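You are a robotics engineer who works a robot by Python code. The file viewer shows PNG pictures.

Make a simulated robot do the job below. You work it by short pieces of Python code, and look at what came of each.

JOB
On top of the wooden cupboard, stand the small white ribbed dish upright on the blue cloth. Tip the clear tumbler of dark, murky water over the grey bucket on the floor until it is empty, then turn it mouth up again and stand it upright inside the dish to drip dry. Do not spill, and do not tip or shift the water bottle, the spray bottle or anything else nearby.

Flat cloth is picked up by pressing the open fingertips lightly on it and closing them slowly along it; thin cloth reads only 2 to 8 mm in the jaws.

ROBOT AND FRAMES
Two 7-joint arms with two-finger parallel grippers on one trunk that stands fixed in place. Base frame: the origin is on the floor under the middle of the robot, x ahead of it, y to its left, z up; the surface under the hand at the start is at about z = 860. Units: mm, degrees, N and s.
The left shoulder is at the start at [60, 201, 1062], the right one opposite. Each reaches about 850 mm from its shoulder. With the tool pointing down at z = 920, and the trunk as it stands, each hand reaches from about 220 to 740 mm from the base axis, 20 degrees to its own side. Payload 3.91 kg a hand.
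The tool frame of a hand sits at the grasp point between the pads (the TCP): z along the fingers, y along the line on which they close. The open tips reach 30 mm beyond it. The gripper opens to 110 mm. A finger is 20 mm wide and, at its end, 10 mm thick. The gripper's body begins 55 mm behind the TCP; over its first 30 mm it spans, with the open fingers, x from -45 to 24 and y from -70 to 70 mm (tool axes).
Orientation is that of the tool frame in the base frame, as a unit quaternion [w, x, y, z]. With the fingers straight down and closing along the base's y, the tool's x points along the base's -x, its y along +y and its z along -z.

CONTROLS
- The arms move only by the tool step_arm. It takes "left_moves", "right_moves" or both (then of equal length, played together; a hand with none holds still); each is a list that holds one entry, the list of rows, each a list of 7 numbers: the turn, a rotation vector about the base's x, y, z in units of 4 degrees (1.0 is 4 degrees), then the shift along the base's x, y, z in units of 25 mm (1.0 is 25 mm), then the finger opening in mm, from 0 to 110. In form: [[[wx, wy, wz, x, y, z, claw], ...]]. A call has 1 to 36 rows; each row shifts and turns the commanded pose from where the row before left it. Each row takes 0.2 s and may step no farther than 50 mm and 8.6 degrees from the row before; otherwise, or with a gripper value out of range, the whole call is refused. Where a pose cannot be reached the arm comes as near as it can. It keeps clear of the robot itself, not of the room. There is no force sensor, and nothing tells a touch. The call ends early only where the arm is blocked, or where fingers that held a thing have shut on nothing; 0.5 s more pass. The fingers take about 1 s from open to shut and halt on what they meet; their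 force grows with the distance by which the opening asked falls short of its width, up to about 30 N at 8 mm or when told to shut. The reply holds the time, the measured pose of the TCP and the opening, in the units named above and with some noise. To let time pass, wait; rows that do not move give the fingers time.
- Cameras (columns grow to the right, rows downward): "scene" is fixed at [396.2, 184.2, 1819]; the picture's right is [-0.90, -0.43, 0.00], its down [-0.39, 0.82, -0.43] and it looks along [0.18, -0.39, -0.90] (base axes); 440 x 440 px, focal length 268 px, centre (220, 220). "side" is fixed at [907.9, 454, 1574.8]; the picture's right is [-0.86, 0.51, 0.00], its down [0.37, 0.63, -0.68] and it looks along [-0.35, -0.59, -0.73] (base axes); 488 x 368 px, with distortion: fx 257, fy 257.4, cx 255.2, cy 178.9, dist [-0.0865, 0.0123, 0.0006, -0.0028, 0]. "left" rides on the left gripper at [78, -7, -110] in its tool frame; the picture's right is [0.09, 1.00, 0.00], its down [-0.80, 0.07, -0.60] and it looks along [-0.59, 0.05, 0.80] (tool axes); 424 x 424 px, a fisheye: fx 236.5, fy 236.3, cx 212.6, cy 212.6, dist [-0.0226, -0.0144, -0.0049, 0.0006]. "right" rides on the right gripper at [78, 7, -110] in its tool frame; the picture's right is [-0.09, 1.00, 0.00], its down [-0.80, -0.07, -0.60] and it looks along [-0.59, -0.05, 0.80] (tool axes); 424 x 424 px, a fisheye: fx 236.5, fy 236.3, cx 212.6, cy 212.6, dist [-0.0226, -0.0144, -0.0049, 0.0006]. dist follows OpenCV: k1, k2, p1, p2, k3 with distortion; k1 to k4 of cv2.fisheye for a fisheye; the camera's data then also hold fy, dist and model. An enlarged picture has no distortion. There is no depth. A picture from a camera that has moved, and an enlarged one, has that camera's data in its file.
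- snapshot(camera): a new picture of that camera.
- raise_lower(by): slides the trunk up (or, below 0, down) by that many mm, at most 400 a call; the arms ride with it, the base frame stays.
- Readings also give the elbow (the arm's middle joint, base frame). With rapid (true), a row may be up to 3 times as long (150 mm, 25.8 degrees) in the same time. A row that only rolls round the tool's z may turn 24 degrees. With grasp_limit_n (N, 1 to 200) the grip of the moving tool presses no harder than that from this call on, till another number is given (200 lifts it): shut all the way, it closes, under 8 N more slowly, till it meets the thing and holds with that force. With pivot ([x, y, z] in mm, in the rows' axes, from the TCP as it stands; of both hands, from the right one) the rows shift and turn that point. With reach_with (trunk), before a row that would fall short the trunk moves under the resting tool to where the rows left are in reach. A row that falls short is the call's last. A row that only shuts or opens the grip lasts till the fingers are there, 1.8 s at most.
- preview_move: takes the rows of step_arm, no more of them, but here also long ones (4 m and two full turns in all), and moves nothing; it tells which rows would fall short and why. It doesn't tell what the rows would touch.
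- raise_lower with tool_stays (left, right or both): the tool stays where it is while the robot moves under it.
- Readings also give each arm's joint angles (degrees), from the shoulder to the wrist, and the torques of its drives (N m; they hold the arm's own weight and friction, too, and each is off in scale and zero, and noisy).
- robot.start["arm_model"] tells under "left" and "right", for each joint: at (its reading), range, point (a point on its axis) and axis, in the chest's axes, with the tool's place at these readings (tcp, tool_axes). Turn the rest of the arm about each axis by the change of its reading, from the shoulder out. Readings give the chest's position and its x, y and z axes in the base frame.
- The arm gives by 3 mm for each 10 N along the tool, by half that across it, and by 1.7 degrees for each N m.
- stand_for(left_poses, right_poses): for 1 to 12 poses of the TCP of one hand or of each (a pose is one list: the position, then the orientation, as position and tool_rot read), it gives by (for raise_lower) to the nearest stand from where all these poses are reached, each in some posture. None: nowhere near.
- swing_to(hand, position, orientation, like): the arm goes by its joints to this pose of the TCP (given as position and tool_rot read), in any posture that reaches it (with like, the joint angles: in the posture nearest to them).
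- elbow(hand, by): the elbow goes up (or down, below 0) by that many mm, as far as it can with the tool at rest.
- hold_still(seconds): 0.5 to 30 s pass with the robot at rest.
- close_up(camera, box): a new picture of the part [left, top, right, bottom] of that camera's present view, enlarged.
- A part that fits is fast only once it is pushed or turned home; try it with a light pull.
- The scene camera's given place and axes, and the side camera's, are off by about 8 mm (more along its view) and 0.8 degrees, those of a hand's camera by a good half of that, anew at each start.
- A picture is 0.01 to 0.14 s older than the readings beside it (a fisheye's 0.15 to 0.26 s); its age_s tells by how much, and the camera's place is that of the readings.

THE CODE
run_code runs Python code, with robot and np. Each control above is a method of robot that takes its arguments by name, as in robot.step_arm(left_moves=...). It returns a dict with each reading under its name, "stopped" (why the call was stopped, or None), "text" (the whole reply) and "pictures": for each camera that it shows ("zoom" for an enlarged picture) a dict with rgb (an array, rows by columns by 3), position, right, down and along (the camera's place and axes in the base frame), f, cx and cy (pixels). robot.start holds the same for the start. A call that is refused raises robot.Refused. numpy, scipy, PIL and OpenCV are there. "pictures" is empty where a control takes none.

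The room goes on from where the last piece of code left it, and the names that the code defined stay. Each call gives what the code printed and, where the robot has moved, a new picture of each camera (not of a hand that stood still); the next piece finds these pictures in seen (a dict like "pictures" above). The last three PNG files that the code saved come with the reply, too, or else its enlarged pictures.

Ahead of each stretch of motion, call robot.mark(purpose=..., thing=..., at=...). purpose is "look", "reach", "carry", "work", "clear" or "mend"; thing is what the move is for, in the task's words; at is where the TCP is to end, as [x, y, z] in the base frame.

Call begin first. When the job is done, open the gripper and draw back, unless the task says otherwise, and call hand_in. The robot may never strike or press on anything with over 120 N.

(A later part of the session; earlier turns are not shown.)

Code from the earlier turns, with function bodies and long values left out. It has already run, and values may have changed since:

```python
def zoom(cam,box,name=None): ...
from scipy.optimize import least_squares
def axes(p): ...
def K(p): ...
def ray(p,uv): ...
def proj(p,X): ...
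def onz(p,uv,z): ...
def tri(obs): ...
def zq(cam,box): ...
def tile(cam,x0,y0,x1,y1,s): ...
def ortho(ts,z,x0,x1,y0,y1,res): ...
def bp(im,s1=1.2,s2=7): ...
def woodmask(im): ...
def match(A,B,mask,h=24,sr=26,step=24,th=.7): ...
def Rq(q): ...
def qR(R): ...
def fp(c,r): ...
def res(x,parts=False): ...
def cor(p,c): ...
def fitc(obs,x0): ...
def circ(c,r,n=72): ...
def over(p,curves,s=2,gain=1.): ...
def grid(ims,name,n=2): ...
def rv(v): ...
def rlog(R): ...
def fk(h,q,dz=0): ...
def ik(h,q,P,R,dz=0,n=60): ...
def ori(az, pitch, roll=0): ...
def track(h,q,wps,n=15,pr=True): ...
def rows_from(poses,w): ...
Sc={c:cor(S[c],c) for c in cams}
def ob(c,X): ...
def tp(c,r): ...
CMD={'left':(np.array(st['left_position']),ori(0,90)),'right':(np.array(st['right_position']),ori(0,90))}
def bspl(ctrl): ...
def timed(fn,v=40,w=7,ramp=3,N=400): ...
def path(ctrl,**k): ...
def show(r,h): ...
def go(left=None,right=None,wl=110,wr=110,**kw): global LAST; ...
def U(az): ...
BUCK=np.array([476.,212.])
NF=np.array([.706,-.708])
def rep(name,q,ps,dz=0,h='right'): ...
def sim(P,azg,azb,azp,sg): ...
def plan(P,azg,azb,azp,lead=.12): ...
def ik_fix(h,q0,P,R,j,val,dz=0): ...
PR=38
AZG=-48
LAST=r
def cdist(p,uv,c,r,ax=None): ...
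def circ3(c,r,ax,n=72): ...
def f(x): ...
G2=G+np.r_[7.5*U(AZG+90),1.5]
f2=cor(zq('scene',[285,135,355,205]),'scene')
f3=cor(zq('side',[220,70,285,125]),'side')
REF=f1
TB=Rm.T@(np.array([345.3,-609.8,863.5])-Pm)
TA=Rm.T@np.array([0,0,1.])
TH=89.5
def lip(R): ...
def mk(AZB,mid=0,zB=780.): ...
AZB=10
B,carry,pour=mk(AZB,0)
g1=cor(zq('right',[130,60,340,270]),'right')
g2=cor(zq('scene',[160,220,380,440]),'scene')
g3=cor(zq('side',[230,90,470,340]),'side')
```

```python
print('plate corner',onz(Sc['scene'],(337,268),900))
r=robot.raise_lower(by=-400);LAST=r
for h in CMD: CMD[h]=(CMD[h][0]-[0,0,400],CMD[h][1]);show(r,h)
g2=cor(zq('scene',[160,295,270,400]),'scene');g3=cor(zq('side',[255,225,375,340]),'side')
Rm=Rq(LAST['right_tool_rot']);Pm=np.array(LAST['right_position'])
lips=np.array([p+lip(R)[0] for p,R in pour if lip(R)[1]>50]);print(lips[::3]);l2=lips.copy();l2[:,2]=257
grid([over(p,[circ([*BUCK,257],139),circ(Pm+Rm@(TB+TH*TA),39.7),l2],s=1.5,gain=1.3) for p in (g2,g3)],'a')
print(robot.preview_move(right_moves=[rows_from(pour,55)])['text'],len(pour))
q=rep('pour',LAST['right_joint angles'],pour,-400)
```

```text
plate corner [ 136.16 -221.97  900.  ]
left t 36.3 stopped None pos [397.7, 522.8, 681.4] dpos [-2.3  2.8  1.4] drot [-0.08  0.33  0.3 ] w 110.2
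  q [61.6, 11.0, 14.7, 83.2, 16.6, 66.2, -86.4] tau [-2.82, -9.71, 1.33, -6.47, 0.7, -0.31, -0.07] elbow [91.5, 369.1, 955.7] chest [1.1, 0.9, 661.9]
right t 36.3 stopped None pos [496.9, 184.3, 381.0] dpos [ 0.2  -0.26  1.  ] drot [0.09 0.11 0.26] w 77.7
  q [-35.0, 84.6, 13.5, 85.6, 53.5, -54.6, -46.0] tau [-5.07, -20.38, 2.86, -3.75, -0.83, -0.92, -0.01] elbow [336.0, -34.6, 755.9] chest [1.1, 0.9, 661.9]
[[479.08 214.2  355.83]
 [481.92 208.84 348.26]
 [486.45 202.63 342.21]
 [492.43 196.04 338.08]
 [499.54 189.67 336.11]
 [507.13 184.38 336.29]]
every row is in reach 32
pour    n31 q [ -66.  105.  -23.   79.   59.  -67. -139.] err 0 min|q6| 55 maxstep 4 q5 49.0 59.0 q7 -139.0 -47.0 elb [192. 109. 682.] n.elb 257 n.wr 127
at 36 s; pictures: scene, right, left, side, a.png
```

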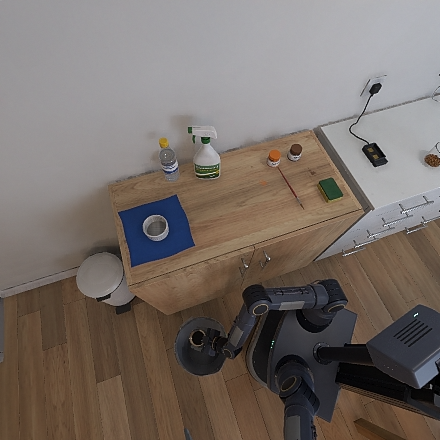

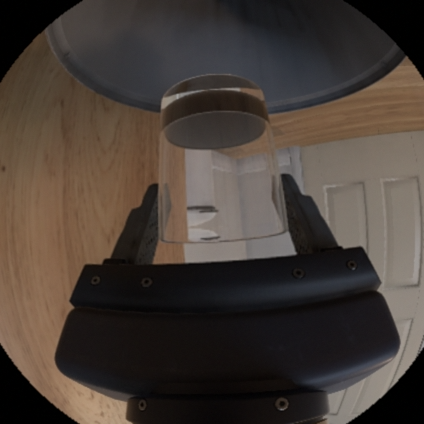

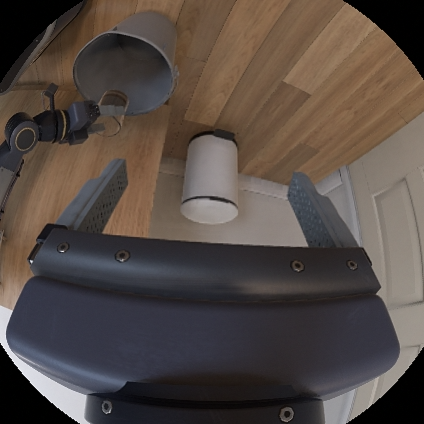

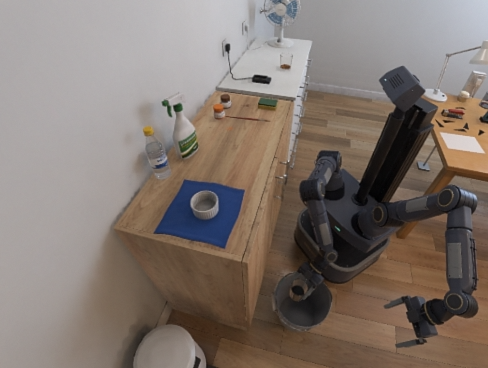

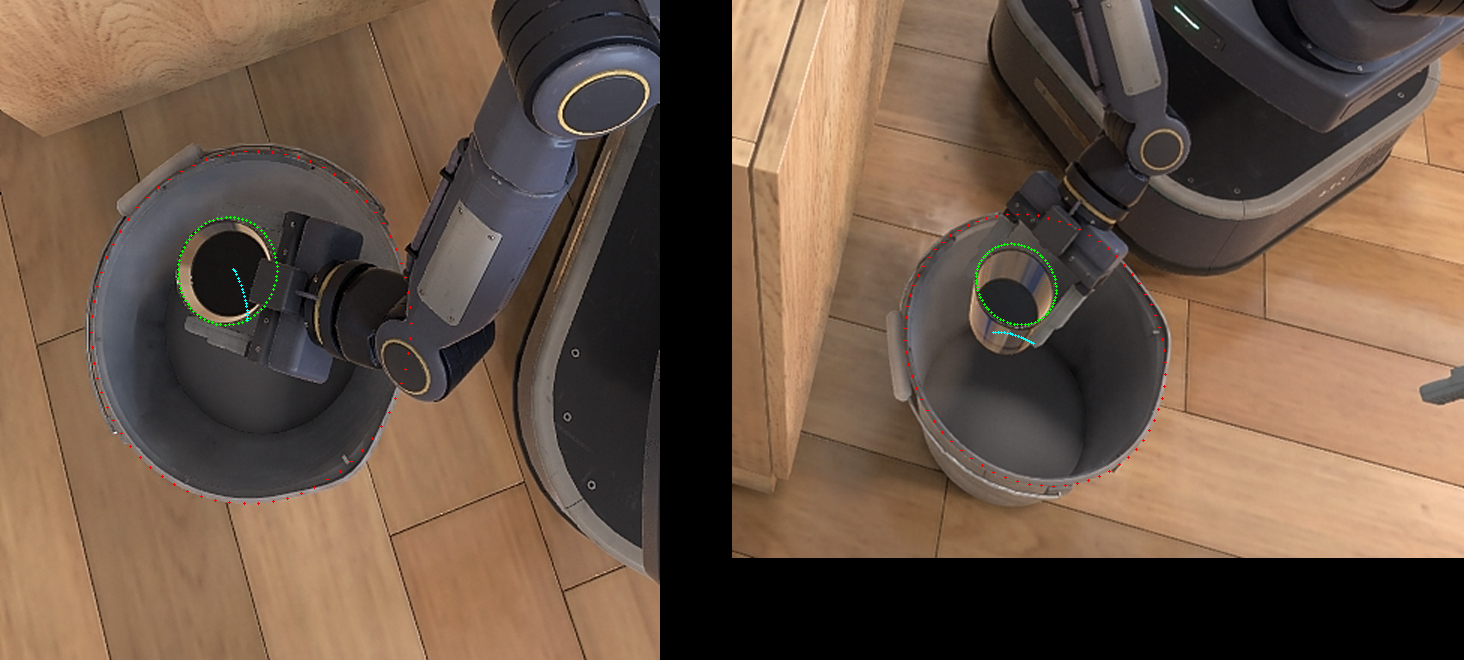

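```python
robot.mark(purpose='work',thing='tip the tumbler of murky water into the grey bucket',at=pour[-1][0].tolist())
r=go(right=pour+[pour[-1]]*5,wr=55)
g1=cor(zq('right',[130,60,340,270]),'right');g2=cor(zq('scene',[160,295,270,400]),'scene');g3=cor(zq('side',[255,245,355,340]),'side');g4=cor(zq('left',[55,25,185,155]),'left')
grid([over(p,[],s=1.5,gain=1.4) for p in (g1,g4,g2,g3)],'a')
```

```text
right t 43.6 stopped None pos [495.2, 184.6, 379.3] dpos [-1.5   0.04 -0.7 ] drot [ 0.05  0.07 -0.22] w 77.6
  q [-66.4, 105.0, -23.1, 79.4, 59.2, -66.7, -138.8] tau [-3.64, -19.86, -3.65, -3.13, -0.22, -1.73, -0.08] elbow [187.0, 111.0, 682.4] chest [0.8, 1.1, 661.4]
at 44 s; pictures: scene, right, side, a.png
```

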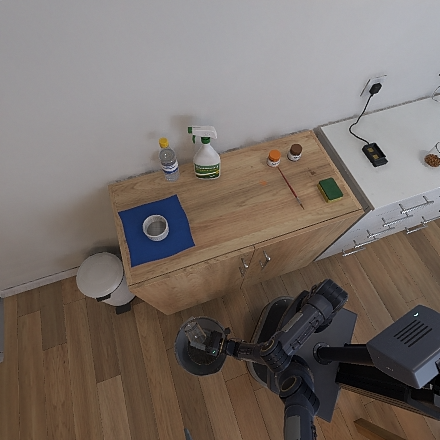

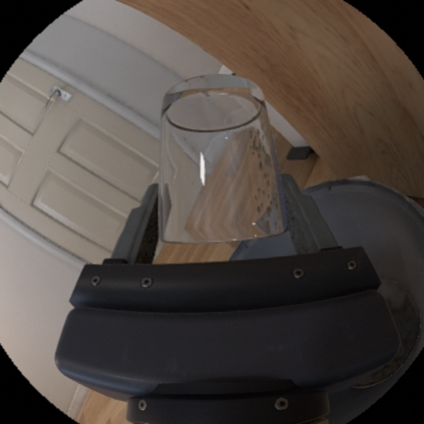

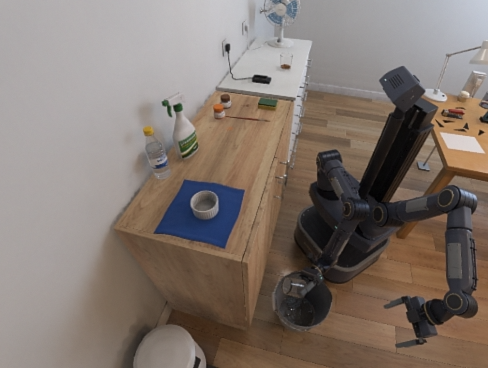

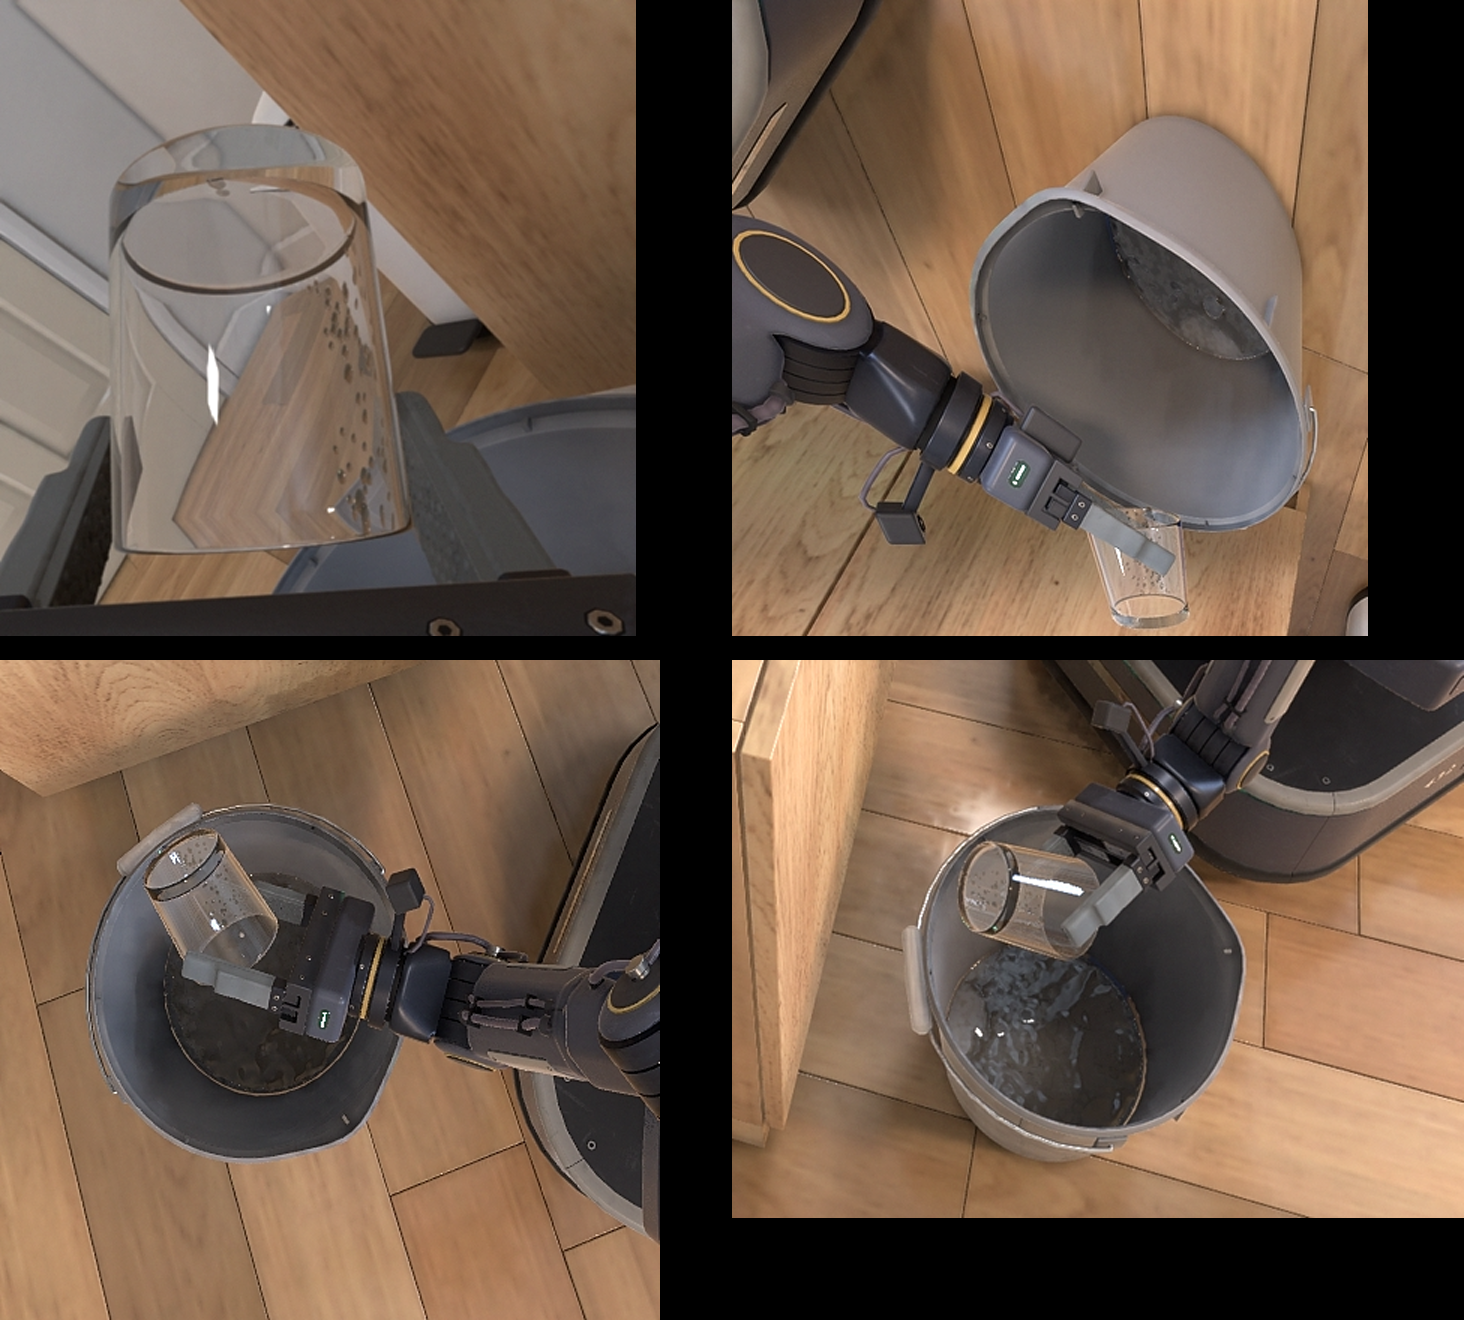

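```python
B2=B-[0,0,400];back=path([[*B2,AZB,3,-135],[*B2,AZB,PR*.6,-65],[*B2,AZB,PR,0]],w=8)
rep('back',LAST['right_joint angles'],back,-400)
robot.mark(purpose='work',thing='turn the emptied tumbler mouth up over the bucket',at=B2.tolist())
r=go(right=[back[0]]*4+back,wr=55)
ne=np.array(r['right_elbow'][:2])@NF;print(ne)
if ne<285 and not r['stopped']:
    robot.mark(purpose='carry',thing='empty tumbler into the ribbed dish',at=[778,-79,945])
    r=robot.raise_lower(by=400);LAST=r
    for h in CMD: CMD[h]=(CMD[h][0]+[0,0,400],CMD[h][1]);show(r,h)
g1=cor(zq('right',[130,60,340,270]),'right');h1=cor(zq('scene',[130,203,180,253]),'scene');h2=cor(zq('side',[178,182,232,228]),'side')
cv=[circ([783,-80,907],45),circ([783,-80,907],40)]
grid([over(p,cv,s=2,gain=1.2) for p in (h1,h2)]+[over(p,[],s=2,gain=1.4) for p in (REF,g1)],'a')
```

```text
back    n21 q [-35.  85.  13.  85.  54. -54. -46.] err 0 min|q6| 54 maxstep 6 q5 50.0 59.0 q7 -138.0 -46.0 elb [335. -28. 757.] n.elb 256 n.wr 128
right t 49.1 stopped None pos [495.3, 183.8, 379.7] dpos [-1.4  -0.76 -0.3 ] drot [-0.22  0.09 -0.15] w 77.6
  q [-35.5, 84.6, 12.8, 85.7, 53.8, -54.4, -45.6] tau [-4.78, -20.08, 2.96, -3.68, -0.83, -0.87, 0.07] elbow [333.5, -25.3, 761.4] chest [1.1, 0.9, 662.2]
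253.36339999999998
left t 54.6 stopped None pos [399.2, 523.3, 1079.3] dpos [-0.8  3.3 -0.7] drot [-0.08  0.33  0.3 ] w 110.2
  q [62.1, 11.1, 15.3, 83.3, 16.5, 66.0, -86.3] tau [-2.57, -10.43, 1.58, -6.92, 0.62, -0.11, 0.03] elbow [90.4, 367.4, 1354.2] chest [1.2, 2.6, 1062.6]
right t 54.6 stopped None pos [497.5, 185.4, 778.9] dpos [ 0.8   0.84 -1.1 ] drot [-0.11  0.09  0.16] w 77.6
  q [-35.3, 84.6, 13.0, 85.7, 53.5, -54.4, -45.6] tau [-5.69, -19.82, 2.8, -3.98, -0.72, -0.92, -0.05] elbow [335.7, -30.6, 1158.4] chest [1.2, 2.6, 1062.6]
at 55 s; pictures: scene, right, left, side, a.png
```

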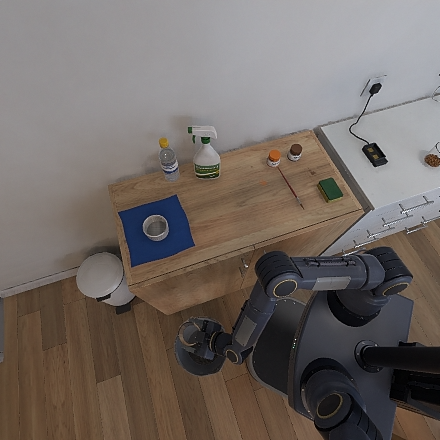

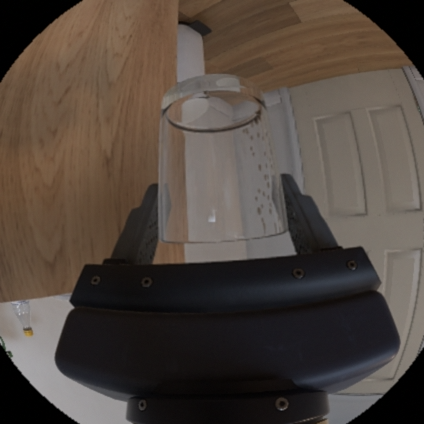

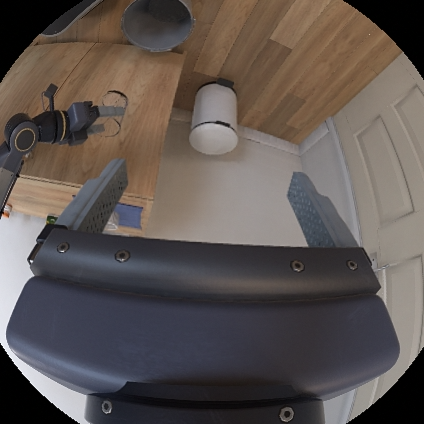

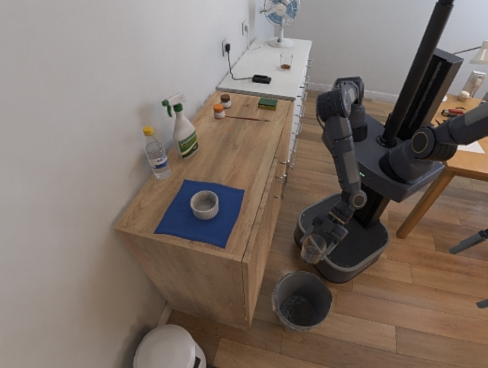

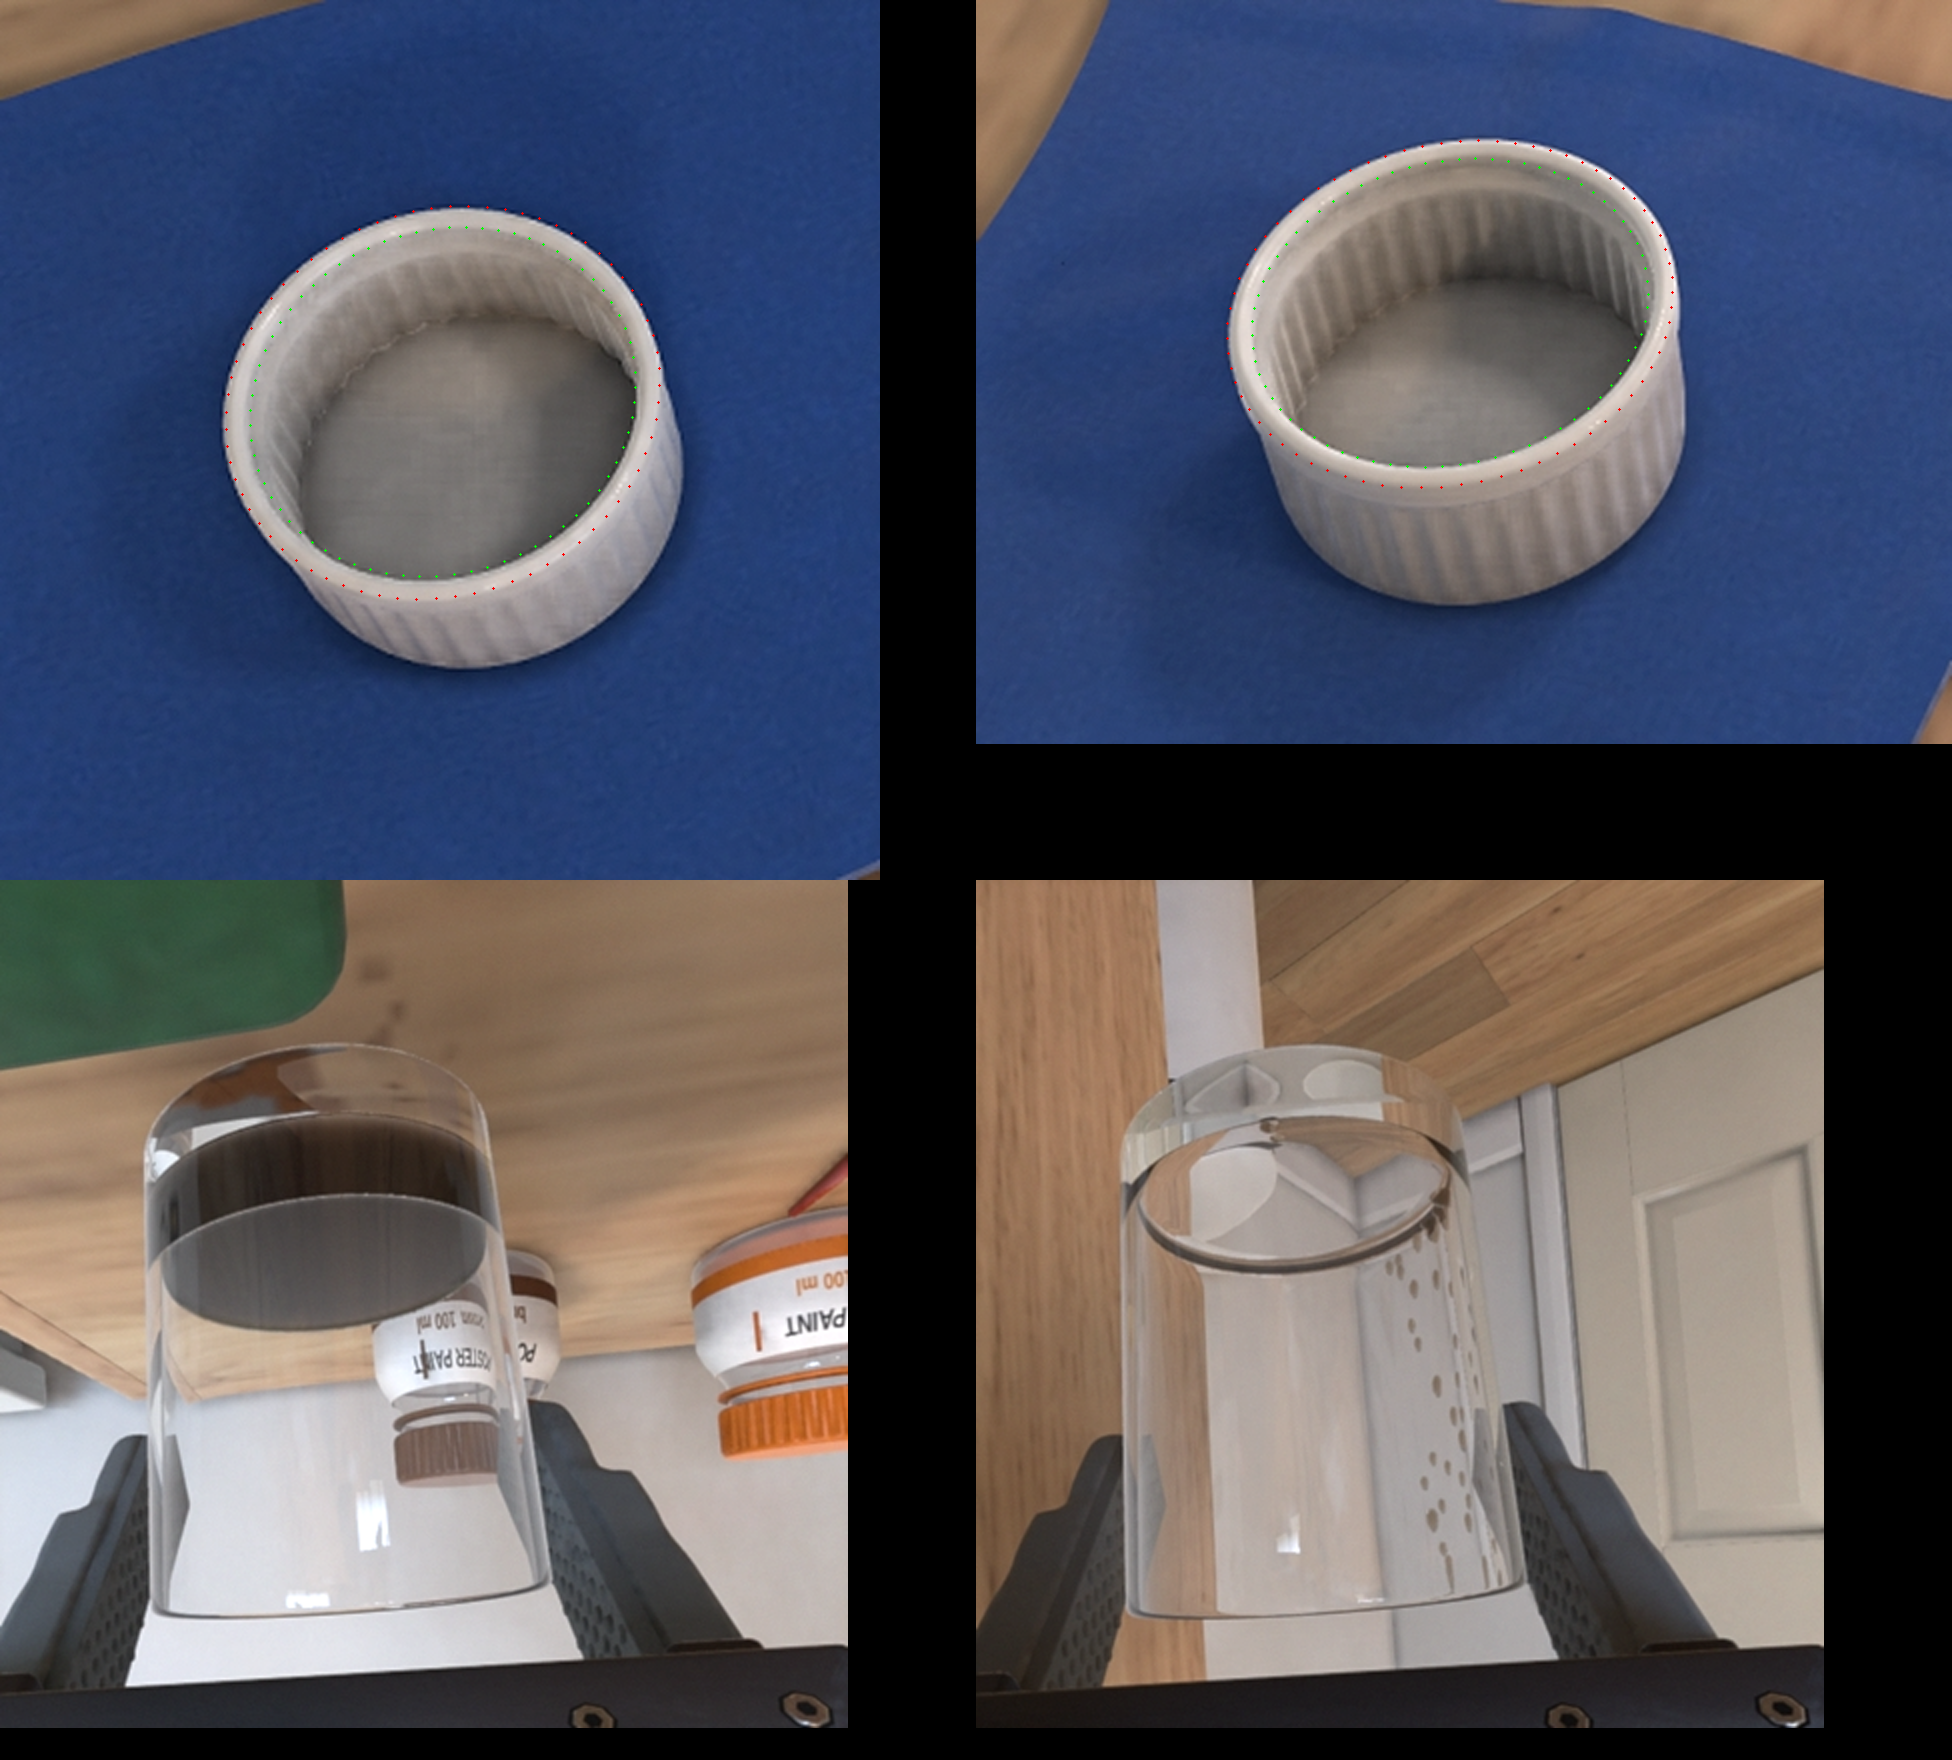

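```python
fl,e=fitc([(h1,np.array([(480,316),(385,347),(300,480),(600,341),(325,415)])/2),(h2,np.array([(1490-976,278),(1380-976,312),(1302-976,405),(1600-976,298)])/2)],[783,-80,866,38]);print(fl,e)
di,e=fitc([(h1,np.array([(430,581),(638,400),(560,536),(330,560),(460,227),(248,420)])/2),(h2,np.array([(1430-976,468),(1320-976,443),(1600-976,404),(1480-976,156),(1251-976,335)])/2)],[783,-80,907,40]);print(di,e)
D2=di[:2]
def mkp(az):
    R=ori(az,PR);H=np.r_[D2-(R@TB)[:2],1003.]
    return H,path([[*CMD['right'][0],AZB,PR,0],[520,160,960,AZB-2,PR,0],[620,60,1045,(AZB+az)/2,PR,0],[*(H+[-12,10,42]),az,PR,0],[*H,az,PR,0]],v=38,ramp=4)
for az in (0,-8,-15):
    H,ps=mkp(az);q=rep('place',LAST['right_joint angles'],ps);q=rep('down',q,path([[*H,az,PR,0],[*(H-[0,0,57]),az,PR,0]],v=10))
for p,R in ps: b_=p+R@TB;print(b_.round(),'n %.0f'%(b_[:2]@NF),end=' | ')
```

```text
[781.61 -78.96 868.45  39.47] 0.27054132789685226
[782.51 -79.43 907.54  40.6 ] 0.1560132366296588
place   n18 q [  -5.   62.   19.   57.   96.  -34. -120.] err 0 min|q6| 34 maxstep 6 q5 54.0 97.0 q7 -120.0 -46.0 elb [ 357. -229. 1222.] n.elb 414 n.wr 490
down    n9 q [  -5.   66.   14.   58.   89.  -29. -109.] err 0 min|q6| 29 maxstep 2 q5 89.0 96.0 q7 -119.0 -109.0 elb [ 368. -220. 1201.] n.elb 416 n.wr 490
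place   n18 q [  -9.   64.   17.   54.   94.  -40. -111.] err 0 min|q6| 40 maxstep 6 q5 54.0 95.0 q7 -111.0 -46.0 elb [ 359. -209. 1220.] n.elb 402 n.wr 474
down    n9 q [  -8.   68.   13.   56.   88.  -36. -102.] err 0 min|q6| 36 maxstep 1 q5 88.0 94.0 q7 -111.0 -102.0 elb [ 370. -202. 1197.] n.elb 404 n.wr 474
place   n18 q [ -11.   66.   15.   51.   94.  -46. -106.] err 0 min|q6| 46 maxstep 6 q5 54.0 94.0 q7 -106.0 -46.0 elb [ 363. -191. 1213.] n.elb 391 n.wr 463
down    n9 q [-11.  70.  12.  52.  89. -42. -98.] err 0 min|q6| 42 maxstep 1 q5 89.0 94.0 q7 -106.0 -98.0 elb [ 373. -185. 1190.] n.elb 394 n.wr 463
[504. 186. 703.] n 224 | [504. 185. 710.] n 225 | [507. 182. 725.] n 229 | [511. 178. 750.] n 234 | [518. 171. 783.] n 244 | [527. 161. 818.] n 258 | [539. 149. 851.] n 275 | [554. 134. 881.] n 297 | [574. 115. 907.] n 324 | [596.  92. 927.] n 356 | [622.  68. 941.] n 390 | [648.  43. 950.] n 427 | [675.  18. 957.] n 464 | [702.  -7. 961.] n 501 | [730. -32. 960.] n 538 | [755. -55. 954.] n 572 | [772. -70. 944.] n 595 | [780. -78. 932.] n 606 | [783. -79. 926.] n 609 |
at 55 s; pictures: none, as the robot has not moved
```

```python
AZD=0;H,ps=mkp(AZD)
robot.mark(purpose='carry',thing='empty tumbler into the ribbed dish',at=(H-[0,0,55]).tolist())
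r=go(right=ps,wr=55)
def look3(cvf=[],cvh=[]):
    global k1,k2,k3
    k1=cor(zq('right',[110,5,320,215]),'right');k2=cor(zq('scene',[115,192,185,262]),'scene');k3=cor(zq('side',[160,160,240,228]),'side')
    grid([over(k2,cvf,s=2,gain=1.2),over(k3,cvf,s=2,gain=1.2),over(k1,cvh,s=2,gain=1.2)],'a')
Rm=Rq(LAST['right_tool_rot']);Pm=np.array(LAST['right_position']);tb=Pm+Rm@TB;print(tb,Rm@TA)
look3([circ([*D2,907.5],45),circ([*D2,tb[2]-4+TH],39.7),circ([*D2,tb[2]-4],35)],[circ([*D2,911],45),circ(tb,35)])
```

```text
right t 58.8 stopped None pos [777.9, -78.4, 1002.9] dpos [ 2.35  0.97 -0.1 ] drot [ 0.21 -0.21  0.1 ] w 77.6
  q [-5.6, 61.5, 18.3, 57.5, 96.1, -33.1, -118.9] tau [-7.98, -21.77, 3.33, -6.8, -0.73, 0.68, 0.03] elbow [356.2, -229.0, 1225.8] chest [2.5, 1.2, 1062.5]
[785.14 -78.17 926.37] [-0.01  0.    1.  ]
at 59 s; pictures: scene, right, side, a.png
```

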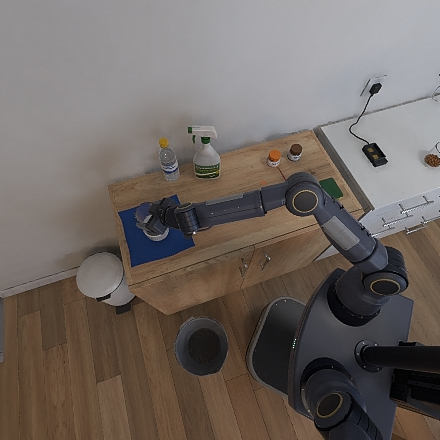

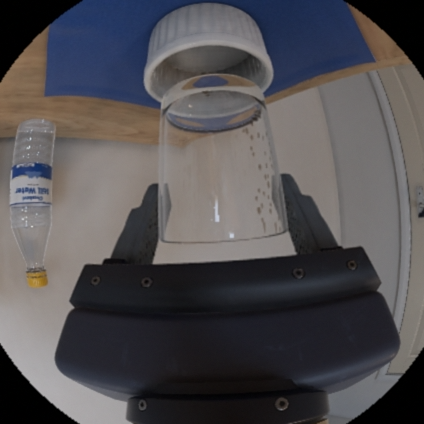

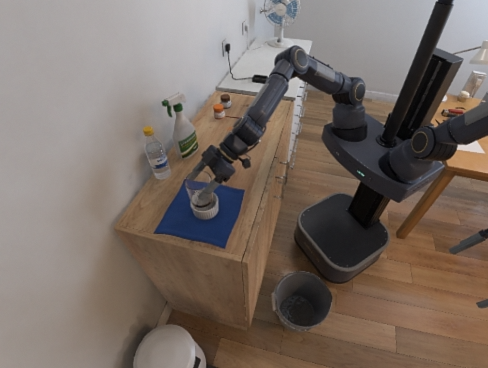

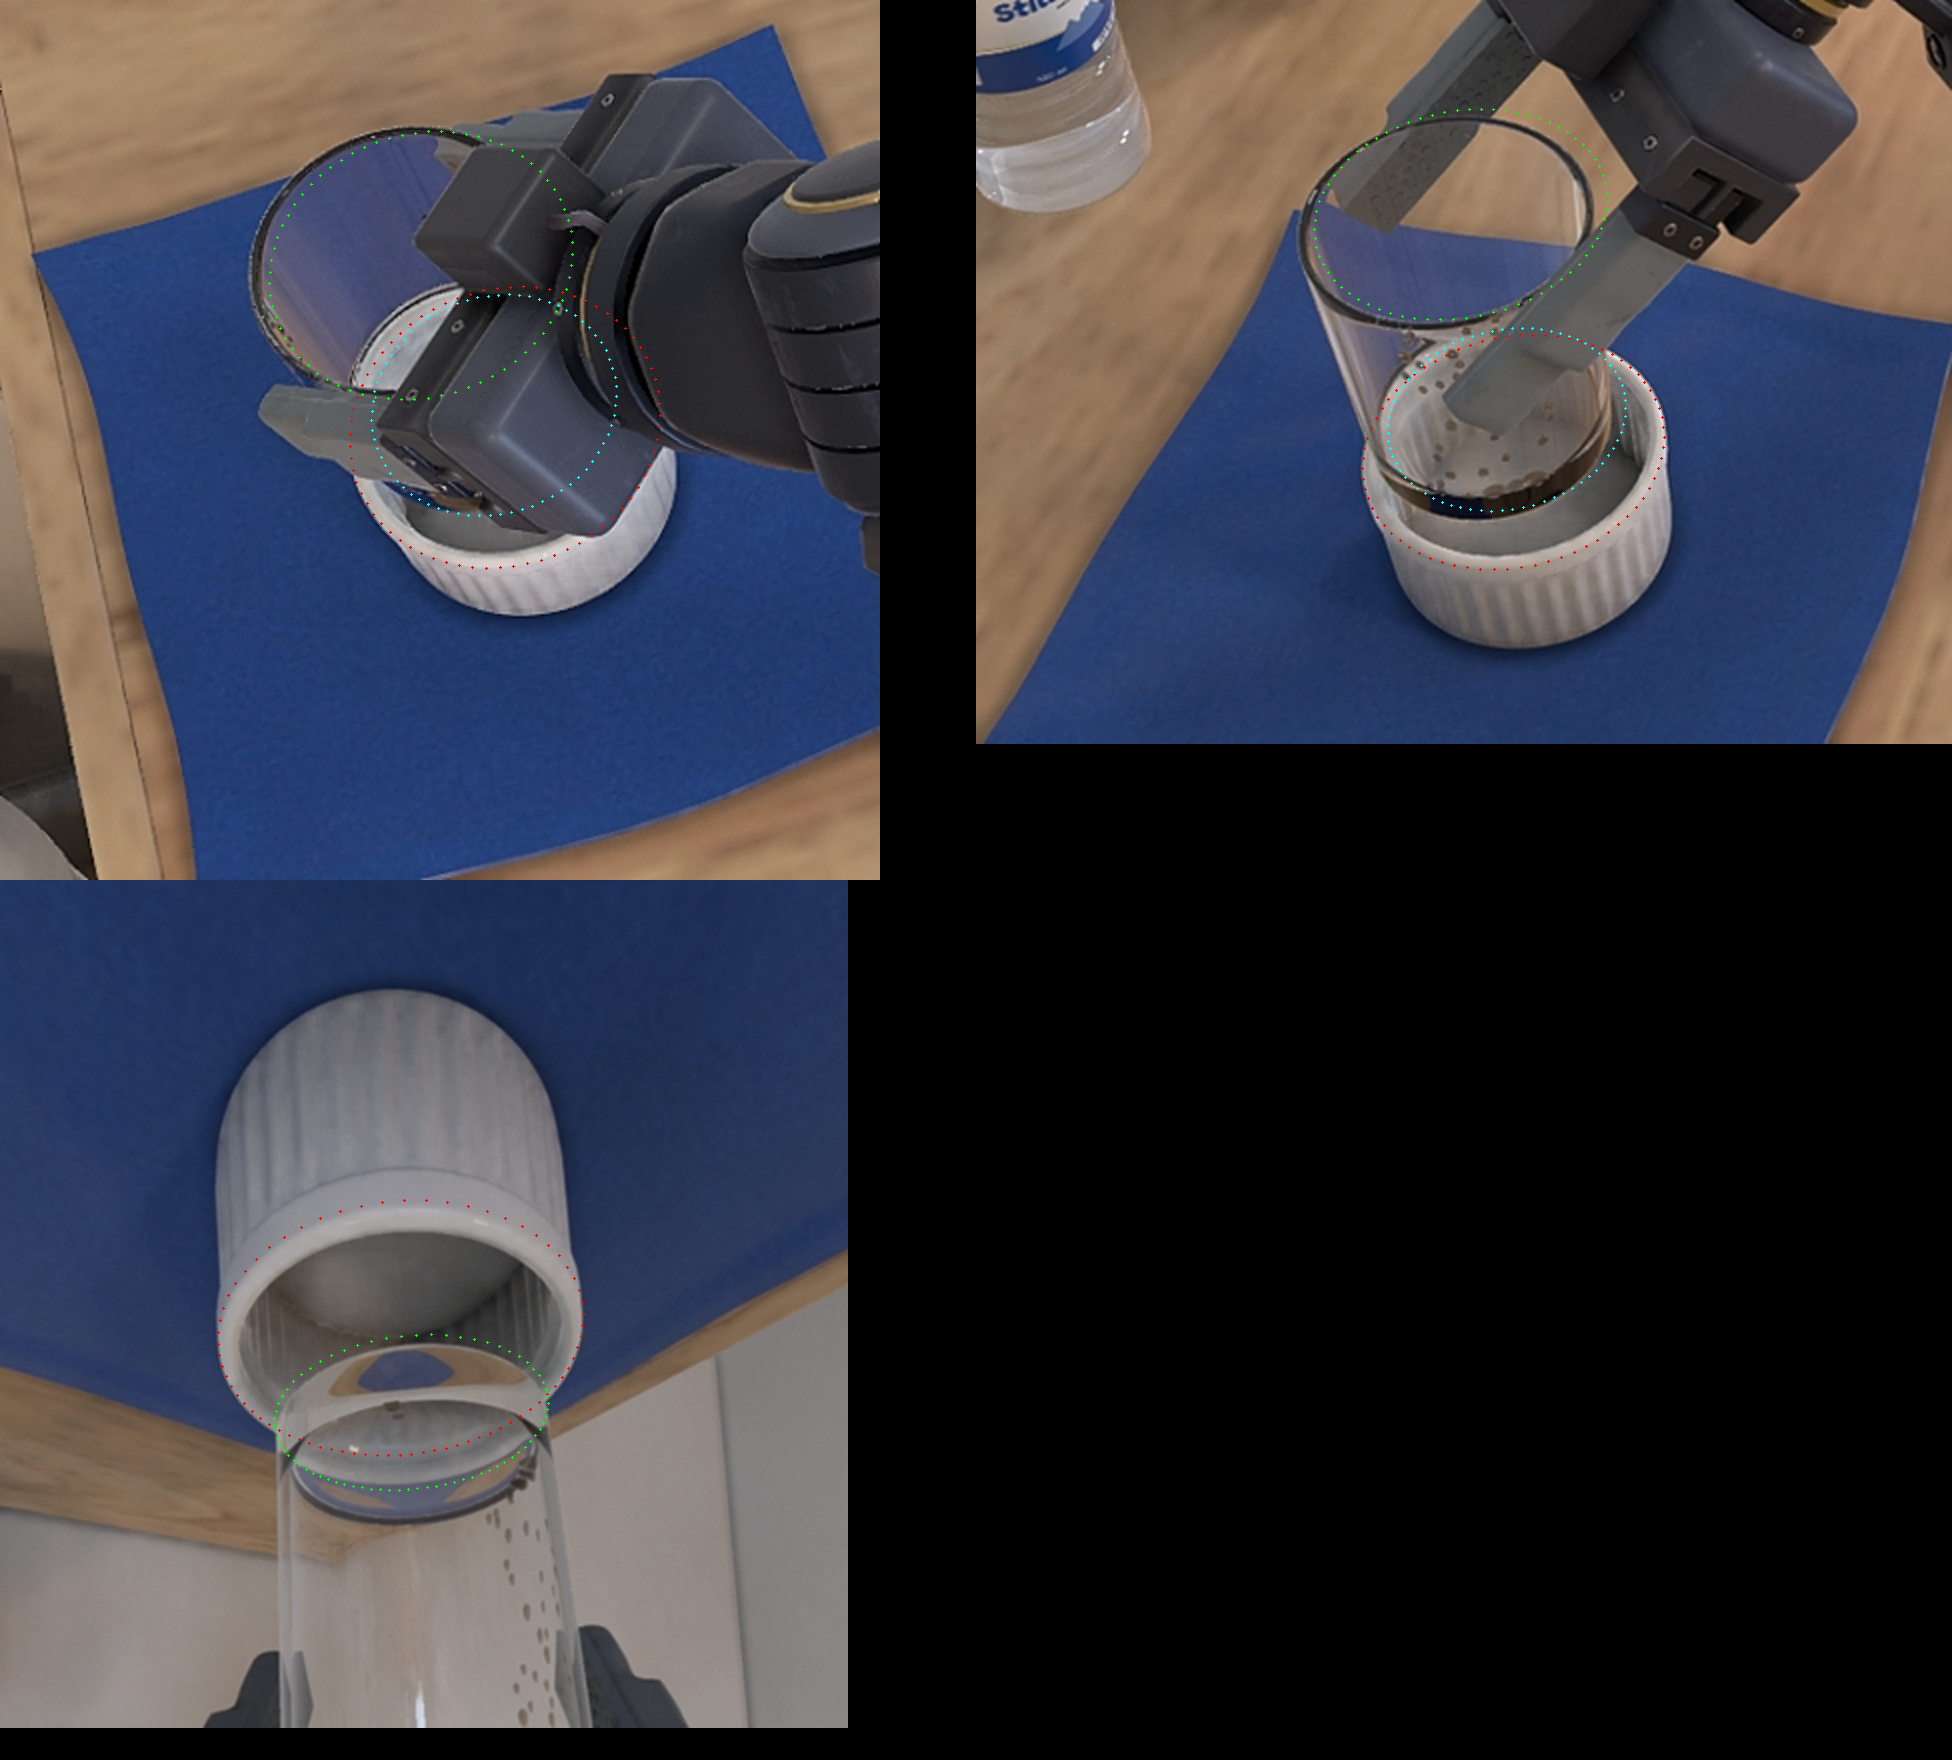

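```python
o2=np.array([(248,280),(410,126),(290,176),(350,397),(278,358)])/2
o3=np.array([(1298-976,232),(1465-976,116),(1594-976,210),(1425-976,329),(1340-976,158),(1560-976,147),(1540-976,296)])/2
tr,e=fitc([(k2,o2),(k3,o3)],[787,-77,1011,40]);print(tr,e,'offset',tr[:2]-D2)
# same fit on the tumbler as it stood on the table, for the height
tr0,e=fitc([(f2,np.array([(1243-976,255),(1355-976,168),(1280-976,190),(1440-976,192)])/2),(f3,np.array([(253,1150-880),(360,1100-880),(290,1191-880),(290,1112-880)])/2)],[346,-612,948,40]);print(tr0,e)
inn=np.array([(410,1231-880),(300,1259-880),(510,1256-880),(238,1335-880),(565,1320-880)])/2
bas=np.array([(395,989-880),(280,1035-880),(500,1031-880)])/2
def f(x): return np.r_[cdist(k1,inn,x,40.3),cdist(k1,bas,x-[0,0,44.5],42)]
s=least_squares(f,[*D2,911.],diff_step=1e-4);print('dish in hand cam',s.x,s.fun,'tumbler base',tb)
```

```text
[ 787.8   -77.29 1013.21   40.1 ] 0.43848403936031044 offset [5.28 2.14]
[ 347.34 -611.52  949.66   40.47] 0.3085216590512313
dish in hand cam [782.25 -79.61 912.51] [-0.27 -1.16  0.79 -1.12 -1.64 -0.38  1.36  0.53] tumbler base [785.14 -78.17 926.37]
at 59 s; pictures: none, as the robot has not moved
```

```python
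F=H+[-4.3,-1.6,-54.]
ps=path([[*H,AZD,PR,0],[*F[:2],H[2]-3,AZD,PR+.3,0],[*F[:2],H[2]-7,AZD,PR+.3,0],[*F[:2],H[2]-20,AZD,PR+.3,0],[*F,AZD,PR+.3,0]],v=7,ramp=3)
print(len(ps))
robot.mark(purpose='carry',thing='empty tumbler into the ribbed dish',at=F.tolist())
r=go(right=ps,wr=55)
Rm=Rq(LAST['right_tool_rot']);Pm=np.array(LAST['right_position']);tb=Pm+Rm@TB;print(tb,Rm@TA)
look3([circ([*D2,907.5],45),circ([*D2,868.4+91.2],40.1)],[])
```

```text
12
right t 61.2 stopped None pos [771.9, -80.7, 951.0] dpos [0.65 0.27 2.  ] drot [-0.1  -0.25 -0.05] w 77.6
  q [-5.4, 64.4, 13.9, 60.7, 88.3, -28.7, -108.1] tau [-6.5, -16.62, 2.03, -4.41, -0.15, 0.26, -0.01] elbow [362.7, -223.9, 1210.5] chest [1.6, 0.8, 1063.4]
[778.8  -80.9  874.43] [-0.01  0.01  1.  ]
at 61 s; pictures: scene, right, side, a.png
```

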